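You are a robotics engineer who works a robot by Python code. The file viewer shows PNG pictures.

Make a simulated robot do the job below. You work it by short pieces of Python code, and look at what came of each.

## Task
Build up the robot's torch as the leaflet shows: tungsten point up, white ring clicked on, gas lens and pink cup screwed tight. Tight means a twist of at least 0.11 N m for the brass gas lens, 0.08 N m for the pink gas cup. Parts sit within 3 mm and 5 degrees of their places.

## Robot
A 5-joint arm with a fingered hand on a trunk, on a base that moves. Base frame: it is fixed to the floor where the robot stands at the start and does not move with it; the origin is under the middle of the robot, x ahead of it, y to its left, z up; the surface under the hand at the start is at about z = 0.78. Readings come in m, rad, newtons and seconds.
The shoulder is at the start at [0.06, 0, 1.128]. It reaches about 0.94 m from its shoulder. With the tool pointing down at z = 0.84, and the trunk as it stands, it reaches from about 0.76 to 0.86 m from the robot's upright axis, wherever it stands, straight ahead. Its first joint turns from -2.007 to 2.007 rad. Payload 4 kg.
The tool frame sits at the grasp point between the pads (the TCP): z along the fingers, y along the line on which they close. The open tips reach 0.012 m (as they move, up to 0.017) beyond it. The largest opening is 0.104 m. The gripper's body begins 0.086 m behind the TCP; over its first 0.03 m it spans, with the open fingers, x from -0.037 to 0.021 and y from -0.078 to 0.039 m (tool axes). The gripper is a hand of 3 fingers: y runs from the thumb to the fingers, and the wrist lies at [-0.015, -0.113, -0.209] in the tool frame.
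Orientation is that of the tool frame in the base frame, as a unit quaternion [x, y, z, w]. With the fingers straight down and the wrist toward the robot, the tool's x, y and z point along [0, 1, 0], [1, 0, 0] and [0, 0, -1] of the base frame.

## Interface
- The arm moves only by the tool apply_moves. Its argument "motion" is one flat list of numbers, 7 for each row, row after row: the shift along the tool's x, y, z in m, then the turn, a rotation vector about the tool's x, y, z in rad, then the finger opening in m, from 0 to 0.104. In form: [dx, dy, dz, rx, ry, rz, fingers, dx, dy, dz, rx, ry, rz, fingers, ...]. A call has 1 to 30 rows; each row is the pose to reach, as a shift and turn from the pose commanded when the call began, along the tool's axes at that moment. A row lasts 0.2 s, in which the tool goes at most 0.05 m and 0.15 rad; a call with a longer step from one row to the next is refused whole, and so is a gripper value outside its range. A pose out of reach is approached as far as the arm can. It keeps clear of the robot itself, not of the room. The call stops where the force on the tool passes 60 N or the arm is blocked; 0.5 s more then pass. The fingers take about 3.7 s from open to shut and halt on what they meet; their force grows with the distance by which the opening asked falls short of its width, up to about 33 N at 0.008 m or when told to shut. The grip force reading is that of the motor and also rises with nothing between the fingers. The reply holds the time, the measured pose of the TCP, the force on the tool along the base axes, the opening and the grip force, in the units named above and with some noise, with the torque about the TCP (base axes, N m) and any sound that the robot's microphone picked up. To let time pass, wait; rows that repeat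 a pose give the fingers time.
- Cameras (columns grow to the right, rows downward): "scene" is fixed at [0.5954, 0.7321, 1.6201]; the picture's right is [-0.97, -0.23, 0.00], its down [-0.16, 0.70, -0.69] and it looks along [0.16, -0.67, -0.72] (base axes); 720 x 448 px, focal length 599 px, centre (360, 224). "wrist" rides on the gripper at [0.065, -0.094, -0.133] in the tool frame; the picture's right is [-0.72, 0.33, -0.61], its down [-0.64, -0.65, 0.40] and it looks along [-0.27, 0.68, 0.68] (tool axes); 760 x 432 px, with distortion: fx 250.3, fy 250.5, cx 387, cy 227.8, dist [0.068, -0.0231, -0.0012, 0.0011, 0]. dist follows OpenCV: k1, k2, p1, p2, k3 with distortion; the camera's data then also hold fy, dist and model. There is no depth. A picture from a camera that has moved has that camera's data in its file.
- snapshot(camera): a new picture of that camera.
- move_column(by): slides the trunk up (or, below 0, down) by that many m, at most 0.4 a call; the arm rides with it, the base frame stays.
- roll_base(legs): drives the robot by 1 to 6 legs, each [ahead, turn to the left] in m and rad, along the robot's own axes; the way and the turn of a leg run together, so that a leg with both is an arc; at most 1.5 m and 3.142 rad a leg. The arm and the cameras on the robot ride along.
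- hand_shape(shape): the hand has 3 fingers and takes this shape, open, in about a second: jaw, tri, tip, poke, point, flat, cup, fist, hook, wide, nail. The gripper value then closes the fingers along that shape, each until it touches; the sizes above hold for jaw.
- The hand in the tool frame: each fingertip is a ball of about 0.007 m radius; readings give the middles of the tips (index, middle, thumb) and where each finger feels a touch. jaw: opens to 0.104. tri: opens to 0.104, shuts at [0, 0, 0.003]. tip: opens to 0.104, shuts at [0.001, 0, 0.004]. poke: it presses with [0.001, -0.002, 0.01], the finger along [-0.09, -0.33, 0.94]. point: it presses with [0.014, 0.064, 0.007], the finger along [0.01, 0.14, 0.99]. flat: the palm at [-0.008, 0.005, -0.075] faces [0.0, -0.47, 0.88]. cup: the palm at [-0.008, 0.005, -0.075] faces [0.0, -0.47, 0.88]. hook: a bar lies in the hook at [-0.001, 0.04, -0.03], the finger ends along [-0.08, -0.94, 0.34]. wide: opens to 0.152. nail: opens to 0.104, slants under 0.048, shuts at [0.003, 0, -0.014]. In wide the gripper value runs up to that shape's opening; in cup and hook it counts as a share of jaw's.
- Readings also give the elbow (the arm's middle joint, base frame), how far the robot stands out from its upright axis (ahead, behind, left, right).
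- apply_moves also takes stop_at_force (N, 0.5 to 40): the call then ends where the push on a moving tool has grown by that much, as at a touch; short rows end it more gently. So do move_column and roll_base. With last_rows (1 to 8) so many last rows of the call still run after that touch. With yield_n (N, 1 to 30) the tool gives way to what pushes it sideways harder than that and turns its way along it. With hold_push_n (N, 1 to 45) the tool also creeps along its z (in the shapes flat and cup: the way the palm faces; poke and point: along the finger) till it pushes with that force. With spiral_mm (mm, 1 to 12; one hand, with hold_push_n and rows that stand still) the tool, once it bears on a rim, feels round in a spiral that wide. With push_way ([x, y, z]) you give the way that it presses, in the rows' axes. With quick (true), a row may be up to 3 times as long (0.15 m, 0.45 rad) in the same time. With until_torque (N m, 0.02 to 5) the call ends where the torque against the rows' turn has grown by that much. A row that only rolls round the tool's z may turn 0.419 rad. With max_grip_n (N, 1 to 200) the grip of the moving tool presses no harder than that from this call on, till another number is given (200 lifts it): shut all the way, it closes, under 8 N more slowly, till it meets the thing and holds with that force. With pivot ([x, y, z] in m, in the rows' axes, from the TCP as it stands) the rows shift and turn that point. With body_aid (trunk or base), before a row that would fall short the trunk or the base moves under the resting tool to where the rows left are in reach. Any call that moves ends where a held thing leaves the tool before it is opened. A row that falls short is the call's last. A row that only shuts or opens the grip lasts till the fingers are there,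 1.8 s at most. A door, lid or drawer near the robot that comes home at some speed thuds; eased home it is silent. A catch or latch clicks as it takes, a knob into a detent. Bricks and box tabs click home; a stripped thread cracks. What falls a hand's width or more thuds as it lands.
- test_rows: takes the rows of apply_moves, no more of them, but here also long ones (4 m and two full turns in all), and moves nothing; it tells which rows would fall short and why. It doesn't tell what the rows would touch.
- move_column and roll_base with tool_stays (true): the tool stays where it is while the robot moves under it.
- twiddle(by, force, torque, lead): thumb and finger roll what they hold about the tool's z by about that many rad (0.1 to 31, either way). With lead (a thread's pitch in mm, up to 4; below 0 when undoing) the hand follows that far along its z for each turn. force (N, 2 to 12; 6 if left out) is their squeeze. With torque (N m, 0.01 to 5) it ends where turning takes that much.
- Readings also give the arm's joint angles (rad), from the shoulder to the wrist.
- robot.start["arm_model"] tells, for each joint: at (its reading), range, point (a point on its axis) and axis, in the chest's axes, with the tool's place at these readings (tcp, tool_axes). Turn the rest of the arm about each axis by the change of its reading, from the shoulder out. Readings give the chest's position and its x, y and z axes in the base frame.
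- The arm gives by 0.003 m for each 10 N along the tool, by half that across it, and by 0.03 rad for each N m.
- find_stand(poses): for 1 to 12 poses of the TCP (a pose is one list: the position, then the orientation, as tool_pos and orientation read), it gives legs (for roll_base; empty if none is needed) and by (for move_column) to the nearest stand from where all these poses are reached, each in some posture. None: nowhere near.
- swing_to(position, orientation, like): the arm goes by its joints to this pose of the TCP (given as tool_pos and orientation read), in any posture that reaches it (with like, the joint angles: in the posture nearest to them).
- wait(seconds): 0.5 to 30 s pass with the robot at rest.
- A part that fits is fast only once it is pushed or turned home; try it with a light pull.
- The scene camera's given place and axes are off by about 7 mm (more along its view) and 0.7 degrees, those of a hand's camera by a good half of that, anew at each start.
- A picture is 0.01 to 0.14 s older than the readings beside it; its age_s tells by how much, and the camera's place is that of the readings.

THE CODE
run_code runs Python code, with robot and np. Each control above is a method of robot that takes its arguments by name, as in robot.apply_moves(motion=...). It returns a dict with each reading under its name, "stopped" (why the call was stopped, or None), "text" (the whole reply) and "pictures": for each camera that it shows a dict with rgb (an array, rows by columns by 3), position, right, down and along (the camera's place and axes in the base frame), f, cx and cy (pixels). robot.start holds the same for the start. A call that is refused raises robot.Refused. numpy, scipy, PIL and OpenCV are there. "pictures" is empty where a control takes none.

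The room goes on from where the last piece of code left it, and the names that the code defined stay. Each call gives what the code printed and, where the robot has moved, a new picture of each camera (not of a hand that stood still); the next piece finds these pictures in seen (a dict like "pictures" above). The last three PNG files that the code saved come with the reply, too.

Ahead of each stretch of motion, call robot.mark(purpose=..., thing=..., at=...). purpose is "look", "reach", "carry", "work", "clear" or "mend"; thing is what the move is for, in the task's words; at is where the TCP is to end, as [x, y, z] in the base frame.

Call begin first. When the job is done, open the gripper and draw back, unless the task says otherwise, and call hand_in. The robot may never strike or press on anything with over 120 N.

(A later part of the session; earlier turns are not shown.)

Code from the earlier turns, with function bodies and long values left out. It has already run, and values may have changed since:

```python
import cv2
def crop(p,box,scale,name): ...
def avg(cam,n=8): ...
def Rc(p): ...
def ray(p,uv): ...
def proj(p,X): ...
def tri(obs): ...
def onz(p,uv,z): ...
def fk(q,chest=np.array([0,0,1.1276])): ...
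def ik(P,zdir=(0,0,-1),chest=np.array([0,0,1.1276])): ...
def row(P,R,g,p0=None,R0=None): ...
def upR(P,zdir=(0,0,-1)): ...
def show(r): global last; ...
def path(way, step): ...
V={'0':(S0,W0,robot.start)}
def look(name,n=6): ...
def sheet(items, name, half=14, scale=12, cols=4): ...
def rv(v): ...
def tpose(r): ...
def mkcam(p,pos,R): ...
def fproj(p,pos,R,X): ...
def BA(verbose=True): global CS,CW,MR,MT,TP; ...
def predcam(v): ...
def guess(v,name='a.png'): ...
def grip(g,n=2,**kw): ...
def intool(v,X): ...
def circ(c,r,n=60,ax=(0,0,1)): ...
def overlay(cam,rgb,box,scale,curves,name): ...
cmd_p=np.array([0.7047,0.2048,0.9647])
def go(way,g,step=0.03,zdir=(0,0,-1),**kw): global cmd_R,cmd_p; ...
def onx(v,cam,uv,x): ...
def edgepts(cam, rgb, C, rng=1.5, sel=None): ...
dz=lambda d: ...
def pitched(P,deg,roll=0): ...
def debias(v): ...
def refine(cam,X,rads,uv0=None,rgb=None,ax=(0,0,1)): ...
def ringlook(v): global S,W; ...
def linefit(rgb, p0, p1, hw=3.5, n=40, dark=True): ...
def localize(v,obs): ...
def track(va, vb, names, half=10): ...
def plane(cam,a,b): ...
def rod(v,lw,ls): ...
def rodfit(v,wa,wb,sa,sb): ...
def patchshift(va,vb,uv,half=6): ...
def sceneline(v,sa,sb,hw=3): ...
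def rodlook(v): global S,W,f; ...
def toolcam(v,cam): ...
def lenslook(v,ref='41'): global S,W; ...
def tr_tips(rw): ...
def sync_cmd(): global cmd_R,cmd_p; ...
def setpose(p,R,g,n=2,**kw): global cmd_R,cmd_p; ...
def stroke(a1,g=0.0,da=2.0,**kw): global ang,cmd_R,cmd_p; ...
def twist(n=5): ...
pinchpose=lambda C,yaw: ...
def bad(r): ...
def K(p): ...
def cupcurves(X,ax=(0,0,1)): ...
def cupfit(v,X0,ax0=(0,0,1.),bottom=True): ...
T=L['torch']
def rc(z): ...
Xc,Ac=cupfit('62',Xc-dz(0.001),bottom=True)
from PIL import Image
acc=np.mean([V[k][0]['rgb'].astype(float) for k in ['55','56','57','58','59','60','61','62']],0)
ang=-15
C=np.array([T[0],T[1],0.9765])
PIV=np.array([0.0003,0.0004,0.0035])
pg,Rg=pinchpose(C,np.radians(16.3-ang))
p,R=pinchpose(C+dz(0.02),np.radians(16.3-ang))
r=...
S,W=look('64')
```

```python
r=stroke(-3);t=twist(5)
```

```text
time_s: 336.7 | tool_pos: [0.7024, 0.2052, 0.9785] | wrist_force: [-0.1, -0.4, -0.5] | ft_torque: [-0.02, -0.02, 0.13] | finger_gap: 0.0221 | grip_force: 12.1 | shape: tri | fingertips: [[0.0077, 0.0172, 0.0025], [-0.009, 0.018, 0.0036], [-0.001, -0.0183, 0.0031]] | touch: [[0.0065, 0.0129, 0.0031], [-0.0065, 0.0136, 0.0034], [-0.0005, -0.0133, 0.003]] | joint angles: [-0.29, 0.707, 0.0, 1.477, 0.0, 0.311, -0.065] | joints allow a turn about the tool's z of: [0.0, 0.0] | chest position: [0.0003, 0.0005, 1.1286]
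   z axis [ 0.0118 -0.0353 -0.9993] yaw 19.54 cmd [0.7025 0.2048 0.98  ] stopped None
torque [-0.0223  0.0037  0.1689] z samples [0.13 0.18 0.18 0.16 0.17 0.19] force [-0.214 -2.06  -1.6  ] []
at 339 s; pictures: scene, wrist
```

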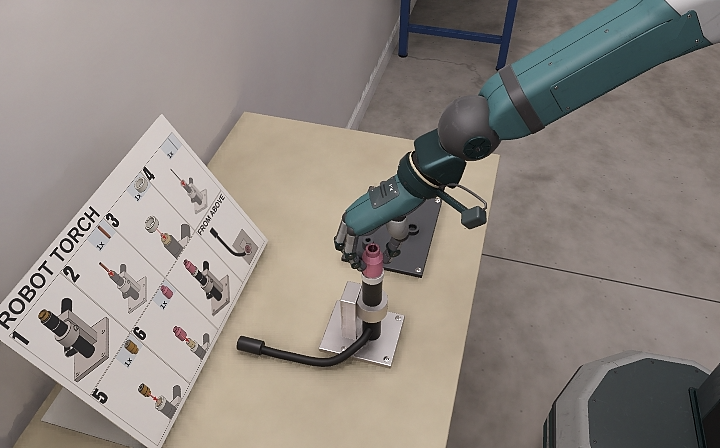

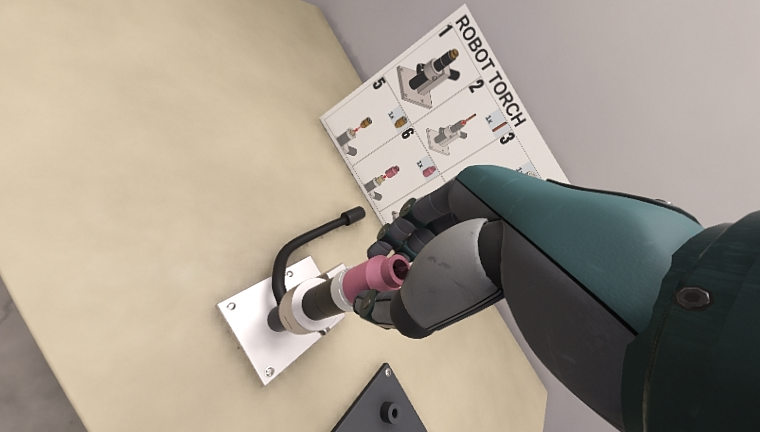

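```python
robot.mark(purpose='clear',thing='pink gas cup',at=[0.7028,0.2045,1.09])
r=grip(0.05,n=1)
r=go(np.array([0.7028,0.2045,1.09]),0.06,step=0.025)
S,W=look('65');crop(S,(340,225,410,315),12,'c.png');crop(W,(250,255,370,360),9,'b.png')
for k in V: print(k,V[k][2]['tool_pos'],end='; ')
```

```text
time_s: 341.0 | tool_pos: [0.7021, 0.2034, 0.9788] | wrist_force: [-0.1, -0.5, -0.3] | mean force: [-0.18, -0.4, -0.95] | ft_torque: [0.03, 0.01, -0.01] | finger_gap: 0.0497 | grip_force: 0.0 | shape: tri | fingertips: [[0.0093, 0.032, 0.0039], [-0.0087, 0.0322, 0.0039], [-0.0002, -0.032, 0.0037]] | joint angles: [-0.29, 0.707, 0.0, 1.475, 0.0, 0.311, -0.061] | joints allow a turn about the tool's z of: [0.0, 0.0] | chest position: [-0.0, 0.0006, 1.1286]
   z axis [ 0.0145 -0.0348 -0.9993] yaw 19.38 cmd [0.7025 0.2048 0.98  ] stopped None
time_s: 342.7 | tool_pos: [0.7025, 0.2052, 1.0889] | wrist_force: [-0.1, 0.3, 0.2] | ft_torque: [-0.04, 0.04, -0.02] | finger_gap: 0.0578 | grip_force: 0.0 | shape: tri | fingertips: [[0.009, 0.0369, 0.0033], [-0.0081, 0.0373, 0.0039], [-0.0013, -0.0379, 0.0032]] | joint angles: [-0.286, 0.574, 0.0, 1.368, 0.0, 0.552, 0.0] | joints allow a turn about the tool's z of: [0.0, 0.0] | chest position: [0.0001, 0.0006, 1.1286]
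   z axis [ 0.0028  0.0004 -1.    ] yaw 16.26 cmd [0.7028 0.2045 1.09  ] stopped None
0 [0.5647, 0.0065, 1.0192]; 0b [0.5646, 0.0065, 1.0192]; 1 [0.7355, 0.0191, 0.9315]; 2 [0.7466, 0.0214, 0.8394]; 3 [0.7479, 0.0244, 0.8386]; 4 [0.7477, 0.0222, 0.8381]; 5 [0.7459, 0.0179, 0.8373]; 6 [0.7479, 0.0214, 0.8782]; 7 [0.7024, 0.2047, 1.0074]; 8 [0.707, 0.2024, 0.9797]; 9 [0.7044, 0.2057, 0.9647]; 10 [0.7042, 0.2053, 1.0006]; 11 [0.6756, -0.0944, 0.8242]; 12 [0.732, -0.0563, 0.8199]; 13 [0.7325, -0.0563, 0.8198]; 14 [0.7506, -0.0433, 0.8018]; 15 [0.7503, -0.0433, 0.8017]; 16 [0.7483, -0.041, 0.8375]; 17 [0.7027, 0.2051, 0.9684]; 18 [0.7061, 0.2059, 0.9529]; 19 [0.7027, 0.2058, 0.9492]; 20 [0.7052, 0.204, 0.953]; 21 [0.7389, -0.0974, 0.9202]; 22 [0.7407, -0.097, 0.9215]; 23 [0.7411, -0.0966, 0.9218]; 24 [0.7404, -0.0963, 0.9202]; 25 [0.741, -0.0981, 0.9197]; 26 [0.7396, -0.1012, 0.9219]; 27 [0.7396, -0.1014, 0.9219]; 28 [0.7407, -0.0998, 0.9454]; 29 [0.7406, -0.0997, 0.9452]; 30 [0.7406, -0.0997, 0.9452]; 31 [0.7011, 0.2056, 1.0974]; 32 [0.7064, 0.2027, 1.091]; 33 [0.7065, 0.203, 1.0847]; 34 [0.704, 0.2052, 0.9851]; 35 [0.7037, 0.2054, 1.0351]; 36 [0.6751, -0.0355, 0.8468]; 37 [0.6726, -0.035, 0.8269]; 38 [0.6729, -0.0351, 0.827]; 39 [0.6733, -0.0337, 0.8555]; 40 [0.7035, 0.2066, 1.0502]; 41 [0.705, 0.2044, 0.9921]; 42 [0.705, 0.2048, 0.9845]; 43 [0.7037, 0.2036, 0.9822]; 44 [0.7041, 0.206, 0.9786]; 45 [0.7058, 0.2034, 0.9773]; 46 [0.7037, 0.2024, 0.976]; 47 [0.7076, 0.2144, 0.9797]; 48 [0.7046, 0.2054, 0.9777]; 49 [0.7041, 0.2052, 0.9769]; 50 [0.7035, 0.2087, 0.9901]; 51 [0.7019, 0.2064, 0.9717]; 52 [0.7026, 0.2059, 0.9724]; 53 [0.7025, 0.2066, 0.9721]; 54 [0.7029, 0.203, 1.0291]; 55 [0.7017, 0.0342, 0.8453]; 56 [0.7017, 0.0342, 0.8198]; 57 [0.7044, 0.2049, 1.0475]; 58 [0.7019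, 0.204, 1.0096]; 59 [0.7049, 0.2058, 0.9872]; 60 [0.7052, 0.2056, 0.986]; 61 [0.7047, 0.2053, 0.9846]; 62 [0.7042, 0.205, 0.9827]; 63 [0.7003, 0.2049, 0.9787]; 64 [0.7029, 0.205, 0.9778]; 65 [0.7025, 0.2052, 1.0889];
at 343 s; pictures: scene, wrist, c.png, b.png
```

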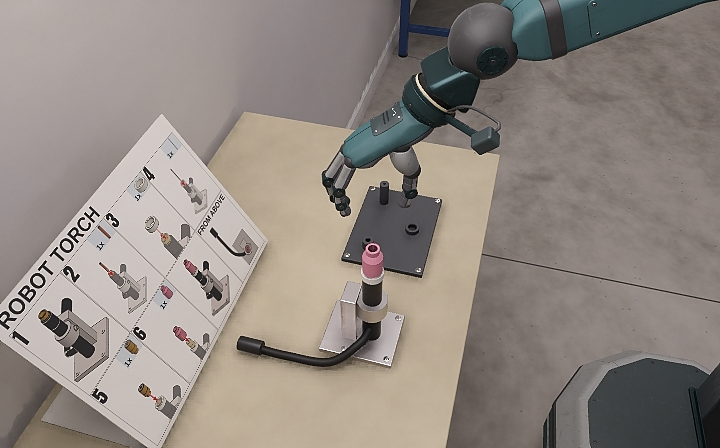

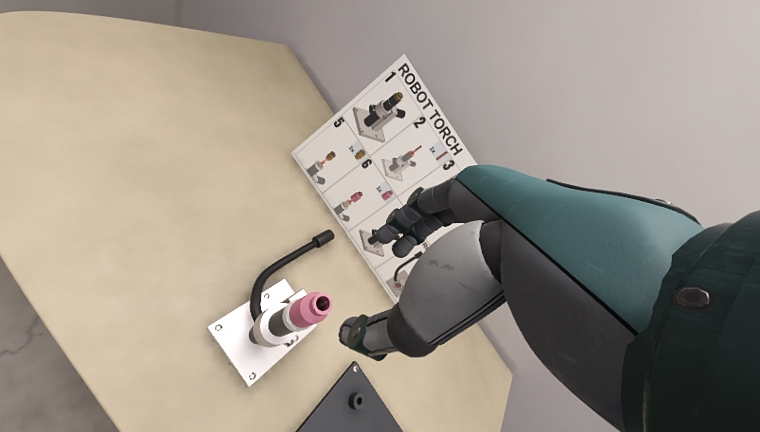

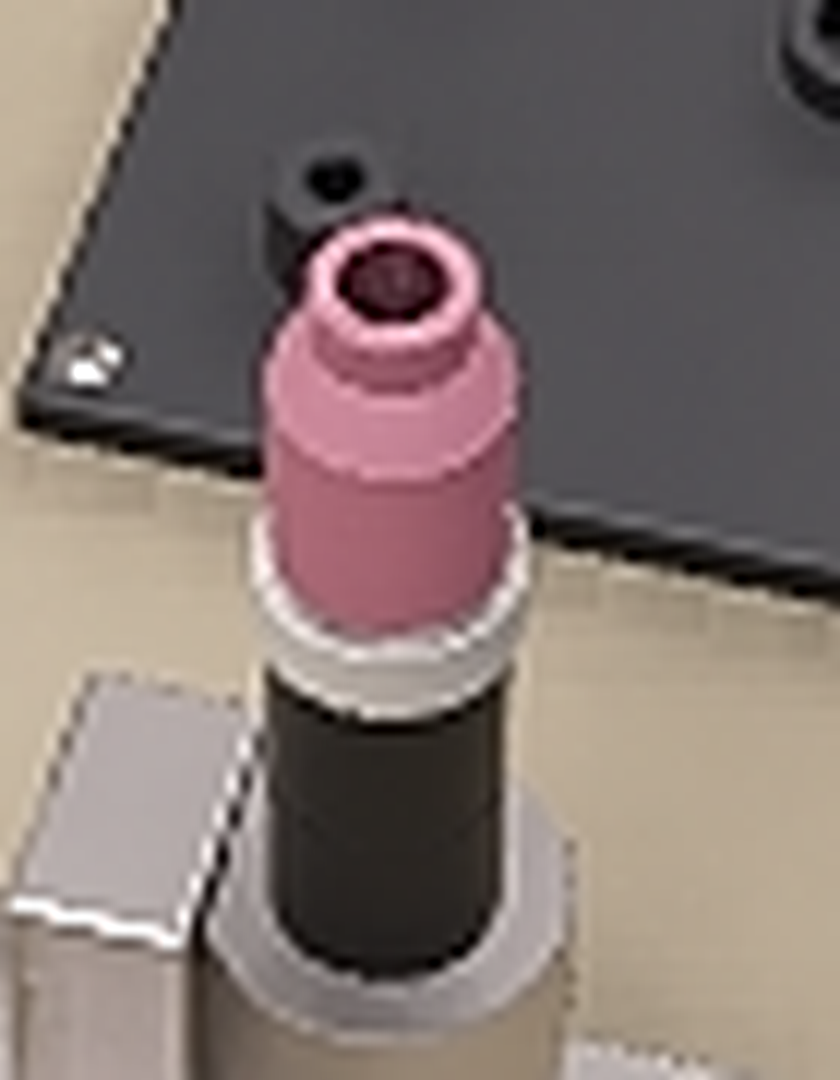

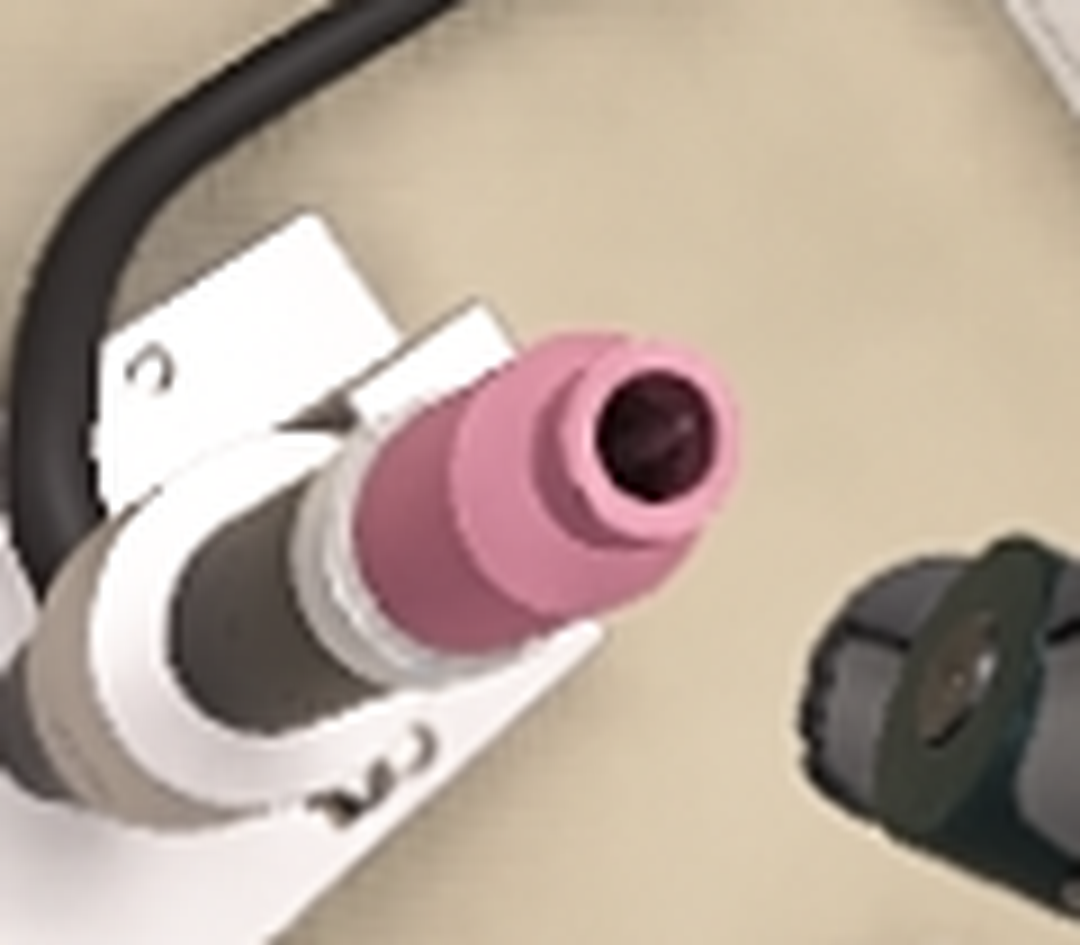

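```python
ims=[Image.fromarray(V[k][1]['rgb'].astype(np.uint8)) for k in ['1','6','21','28']]
sh=Image.new('RGB',(1520,864))
for i,im in enumerate(ims): sh.paste(im,((i%2)*760,(i//2)*432))
sh.save('a.png');print([k for k in CW])
```

```text
['0', '1', '2', '4', '7', '10', '11', '13', '21', '22', '24', '25', '26', '27', '31', '32', '33', '35', '36', '37', '40', '41', '42', '43', '44', '48', '49', '50', '51', '55', '56', '57', '58', '59', '60', '61', '62', '63']
at 343 s; pictures: a.png
```

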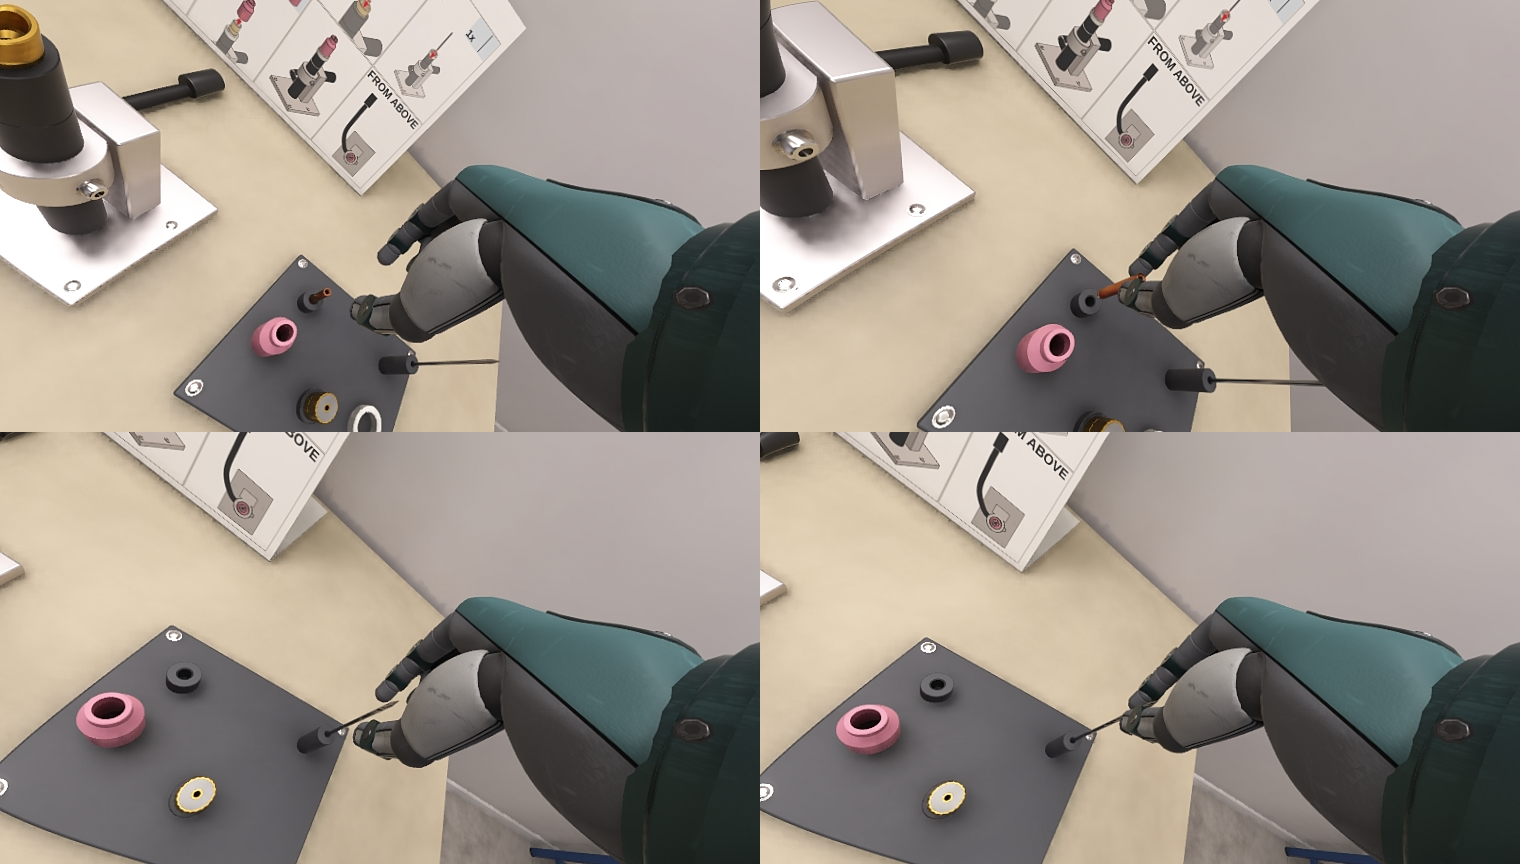

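```python
TR=tri([(CS,(163,114)),(CW['1'],(526,29))])[0];BR=tri([(CS,(267.5,243)),(CW['1'],(363,194))])[0]
BL=tri([(predcam('65'),(292,153)),(CW['63'],(346,125)),(CW['59'],(309,122))])[0]
print(TR,BR,BL)
ex=BR-BL;ex[2]=0;ex/=np.linalg.norm(ex);ey=TR-BR;ey-=ex*(ey@ex);H=np.linalg.norm(ey);ey/=H;print(ex,ey,H,np.linalg.norm(BR-BL))
def rect(cam,rgb,u0,u1,v0,v1,s):
    u,v=np.meshgrid(np.arange(u0,u1,s),np.arange(v1,v0,-s));X=BR+u[...,None]*ex+v[...,None]*ey
    U=proj(cam,X.reshape(-1,3)).reshape(*u.shape,2).astype(np.float32)-.5
    return cv2.remap(rgb.astype(np.uint8),U[...,0],U[...,1],cv2.INTER_LANCZOS4)
A=rect(CW['1'],V['1'][1]['rgb'],-0.245,-0.12,0.01,0.15,0.00016);B=rect(CS,acc,-0.245,-0.12,0.01,0.15,0.00016)
Image.fromarray(np.hstack([A,B])).save('a.png')
```

```text
[1.08   0.0335 1.0469] [0.936  0.0435 0.786 ] [0.9722 0.4665 0.7754]
[-0.0854 -0.9963  0.    ] [ 0.4822 -0.0413  0.8751] 0.2981830087401391 0.42467565694132153
at 343 s; pictures: a.png
```

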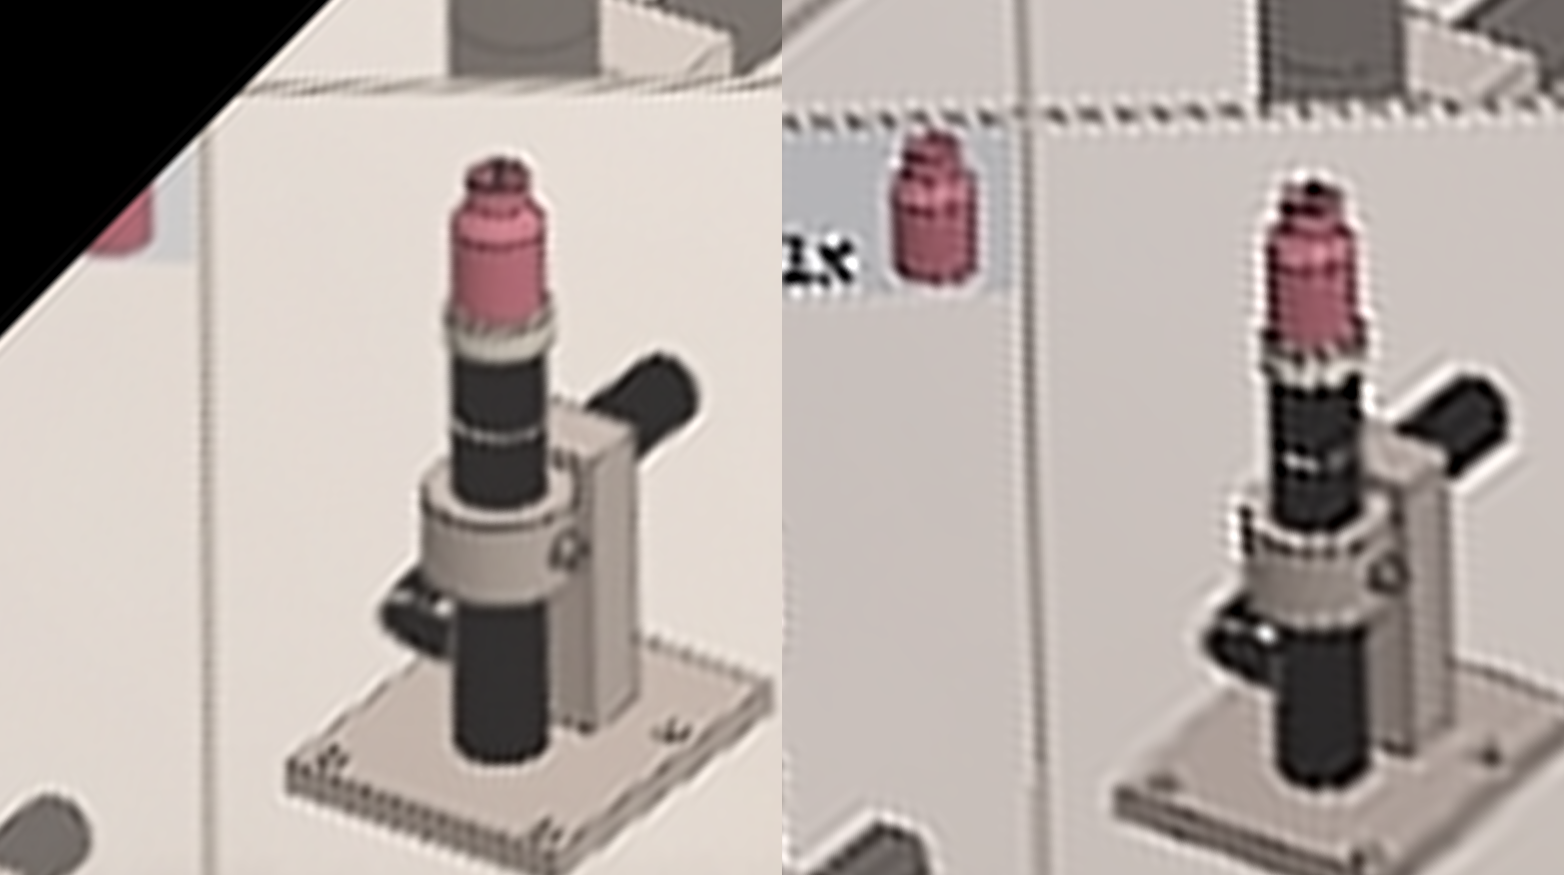

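```python
from scipy.optimize import minimize
from scipy.ndimage import gaussian_filter
ex0,ey0,BR0=ex.copy(),ey.copy(),BR.copy();n0=np.cross(ex0,ey0);Cn=BR0-0.21*ex0+0.15*ey0
def setplane(x):
    global ex,ey,BR
    n=n0+x[0]*ex0+x[1]*ey0;n/=np.linalg.norm(n);ex=np.cross([0,0,1.],n);ex/=np.linalg.norm(ex);ex*=np.sign(ex@ex0);ey=np.cross(n,ex)
    BR=Cn+x[2]*0.1*n0+0.21*ex-0.15*ey
def hp(a,s):
    a=a.astype(float).mean(2);a=gaussian_filter(a,s)-gaussian_filter(a,8);return (a-a.mean())/a.std()
pairs=[('1',(-0.2,-0.01,0.01,0.2)),('58',(-0.40,-0.25,0.05,0.2)),('59',(-0.40,-0.25,0.05,0.2))]
def cost(x,s):
    setplane(x);return -sum((hp(rect(CW[k],V[k][1]['rgb'],*b,0.001),s)*hp(rect(CS,acc,*b,0.001),s)).mean()*(2 if k=='1' else 1) for k,b in pairs)
x=np.zeros(3)
for s in (3,1):
    o=minimize(cost,x,args=(s,),method='Nelder-Mead',options=dict(initial_simplex=x+np.vstack([np.zeros(3),np.eye(3)*0.02]),xatol=2e-4,fatol=1e-4,maxfev=120));x=o.x;print(x,o.fun)
setplane(x);print(BR,ex,ey)
b=(-0.43,0.01,-0.015,0.305)
ims=[rect(CS,acc,*b,0.0006)]+[rect(CW[k],V[k][1]['rgb'],*b,0.0006) for k in ['1','59','0']]
Image.fromarray(np.vstack([np.hstack(ims[:2]),np.hstack(ims[2:])])).save('a.png')
```

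```text
[0.0204 0.0182 0.0504] -3.711438077247934
[0.02   0.016  0.0521] -3.5675364058970196
[0.9341 0.042  0.7897] [-0.0624 -0.9981  0.    ] [ 0.4968 -0.031   0.8673]
at 343 s; pictures: a.png
```

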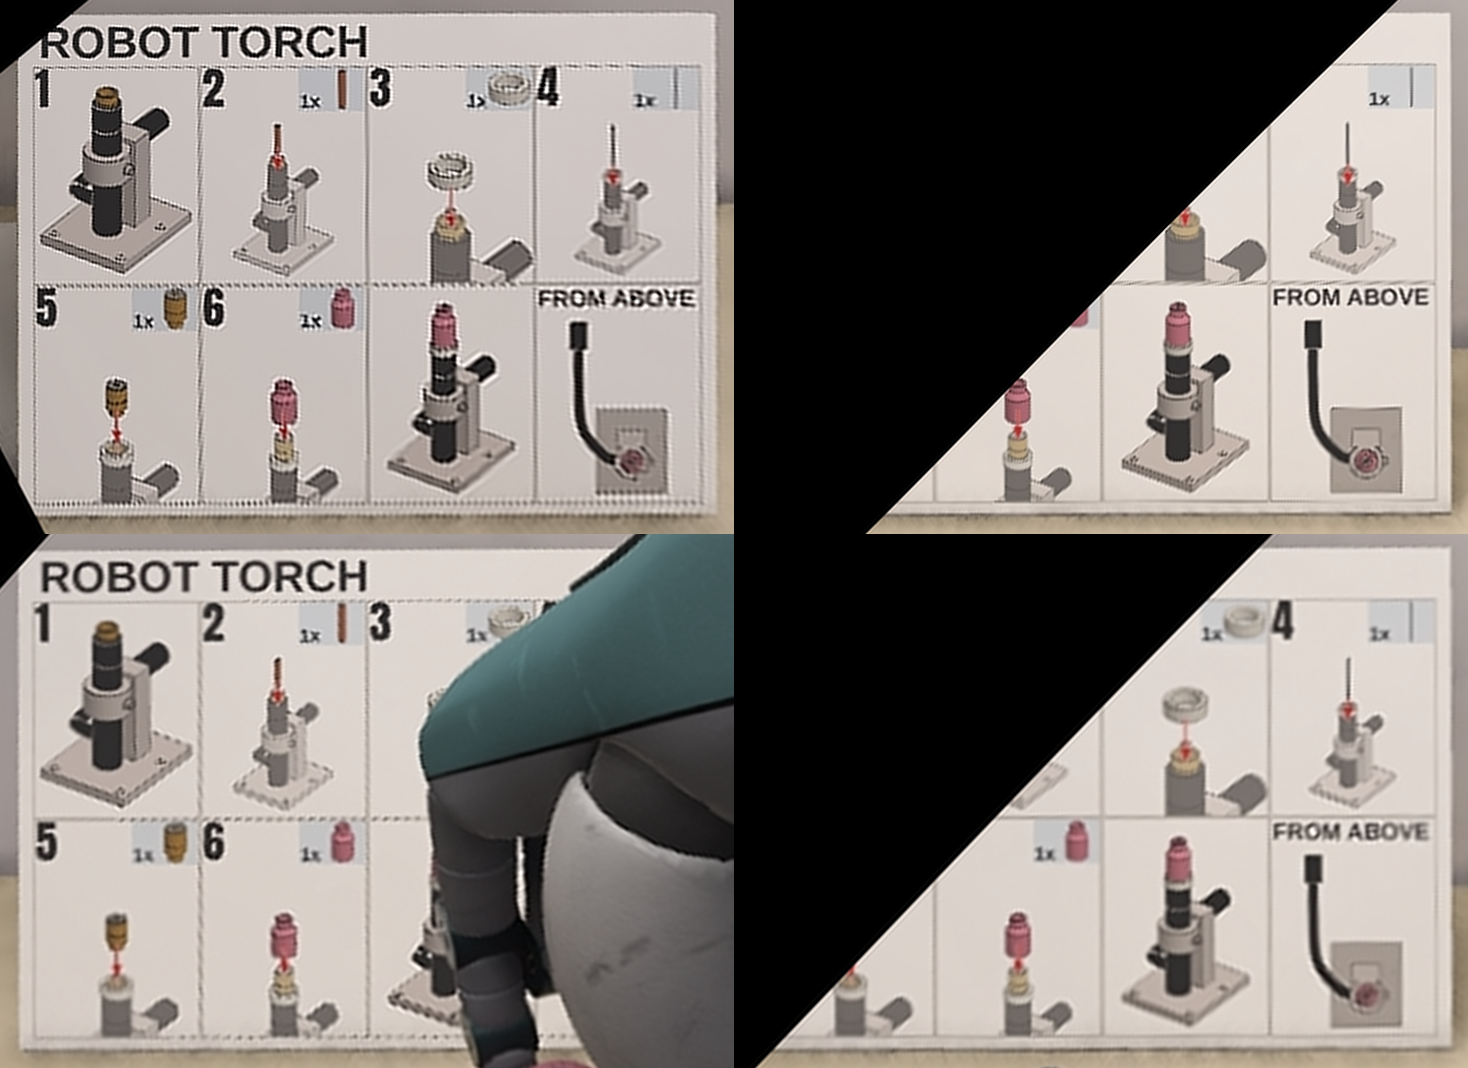

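```python
def stack(keys,b,s,ref):
    R0=cv2.cvtColor(rect(CW[ref],V[ref][1]['rgb'],*b,s),cv2.COLOR_RGB2GRAY).astype(np.float32);out=[]
    for k in keys:
        a=rect(CW[k] if k in CW else predcam(k),V[k][1]['rgb'],*b,s);M=np.eye(2,3,dtype=np.float32)
        try:
            cc,M=cv2.findTransformECC(R0[::3,::3].copy(),cv2.cvtColor(a,cv2.COLOR_RGB2GRAY).astype(np.float32)[::3,::3].copy(),M,cv2.MOTION_TRANSLATION,(3,40,1e-4),None,5);M[:,2]*=3
        except Exception: continue
        if cc>0.9: out.append(cv2.warpAffine(a,M,a.shape[1::-1],flags=cv2.INTER_LINEAR+cv2.WARP_INVERSE_MAP,borderMode=cv2.BORDER_REPLICATE))
    print(len(out));m=np.mean(out,0);return np.clip(m+1.0*(m-cv2.GaussianBlur(m,(0,0),10)),0,255).astype(np.uint8)
P6=stack(['1','9','17','18','19','20','34','41','42','44','58','59','60','61','62','63','64'],(-0.285,-0.235,0.002,0.082),0.0001,'59')
PF=rect(CW['1'],V['1'][1]['rgb'],-0.205,-0.115,0.005,0.13,0.0001)
Image.fromarray(P6).save('a.png');Image.fromarray(PF).save('b.png')
```

```text
15
at 343 s; pictures: a.png, b.png
```

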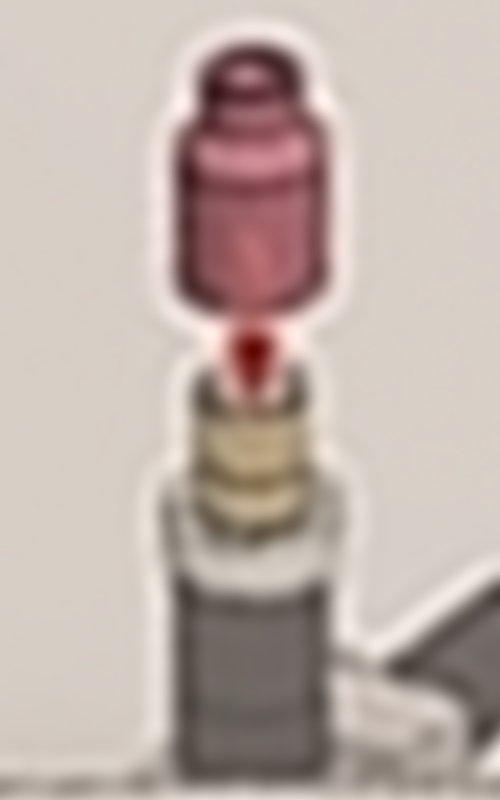

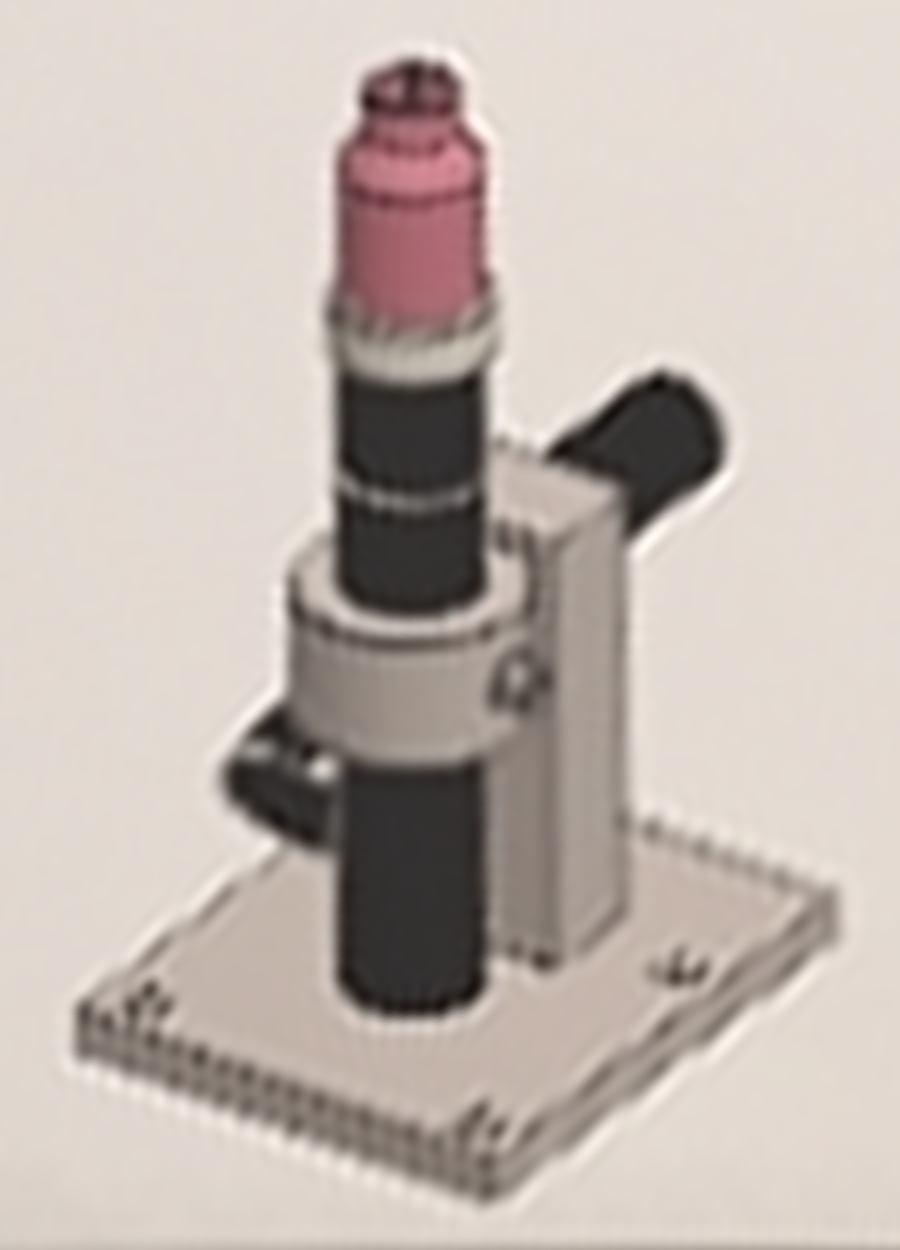

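```python
robot.mark(purpose='clear',thing='torch',at=[0.62,0.13,1.11])
r=go(np.array([0.62,0.13,1.11]),0.09,step=0.03)
S,W=look('66');overlay(CS,S['rgb'],(340,225,410,315),12,cupcurves(np.array([T[0],T[1],1.0015])),'c.png')
```

```text
time_s: 344.3 | tool_pos: [0.618, 0.1308, 1.1106] | wrist_force: [0.1, 0.3, -1.0] | ft_torque: [-0.01, -0.01, -0.01] | finger_gap: 0.0889 | grip_force: 0.0 | shape: tri | fingertips: [[0.0092, 0.0521, 0.0037], [-0.0082, 0.0518, 0.0041], [0.0005, -0.053, 0.003]] | joint angles: [-0.202, 0.267, 0.0, 1.77, 0.0, 0.457, 0.0] | joints allow a turn about the tool's z of: [0.0, 0.0] | chest position: [0.0002, 0.0006, 1.1286]
   z axis [ 0.0028  0.0003 -1.    ] yaw 11.77 cmd [0.62 0.13 1.11] stopped None
at 344 s; pictures: scene, wrist, c.png
```

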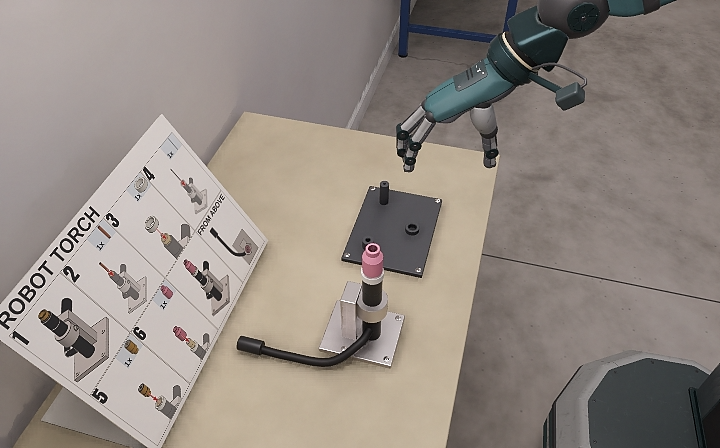

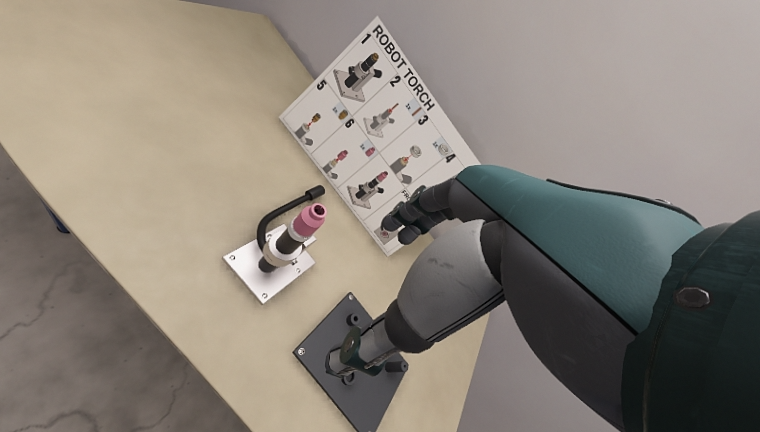

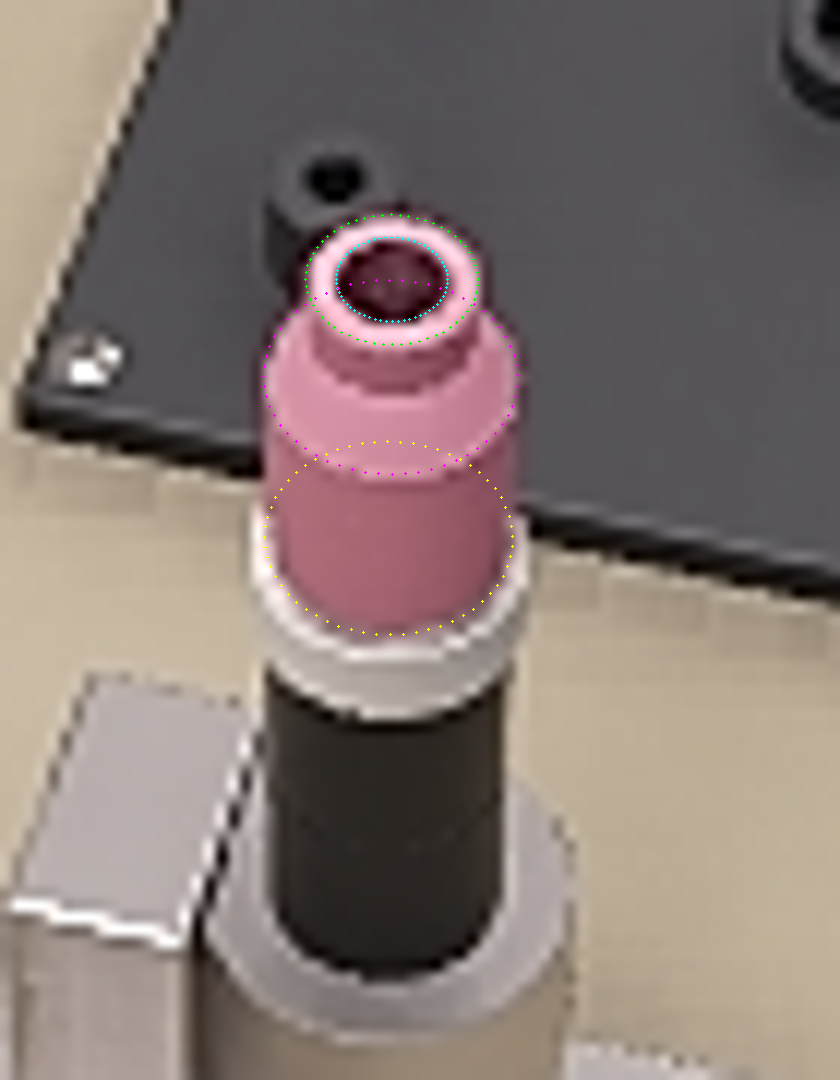

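Request:
hand_in()

```text
Handed in.
```

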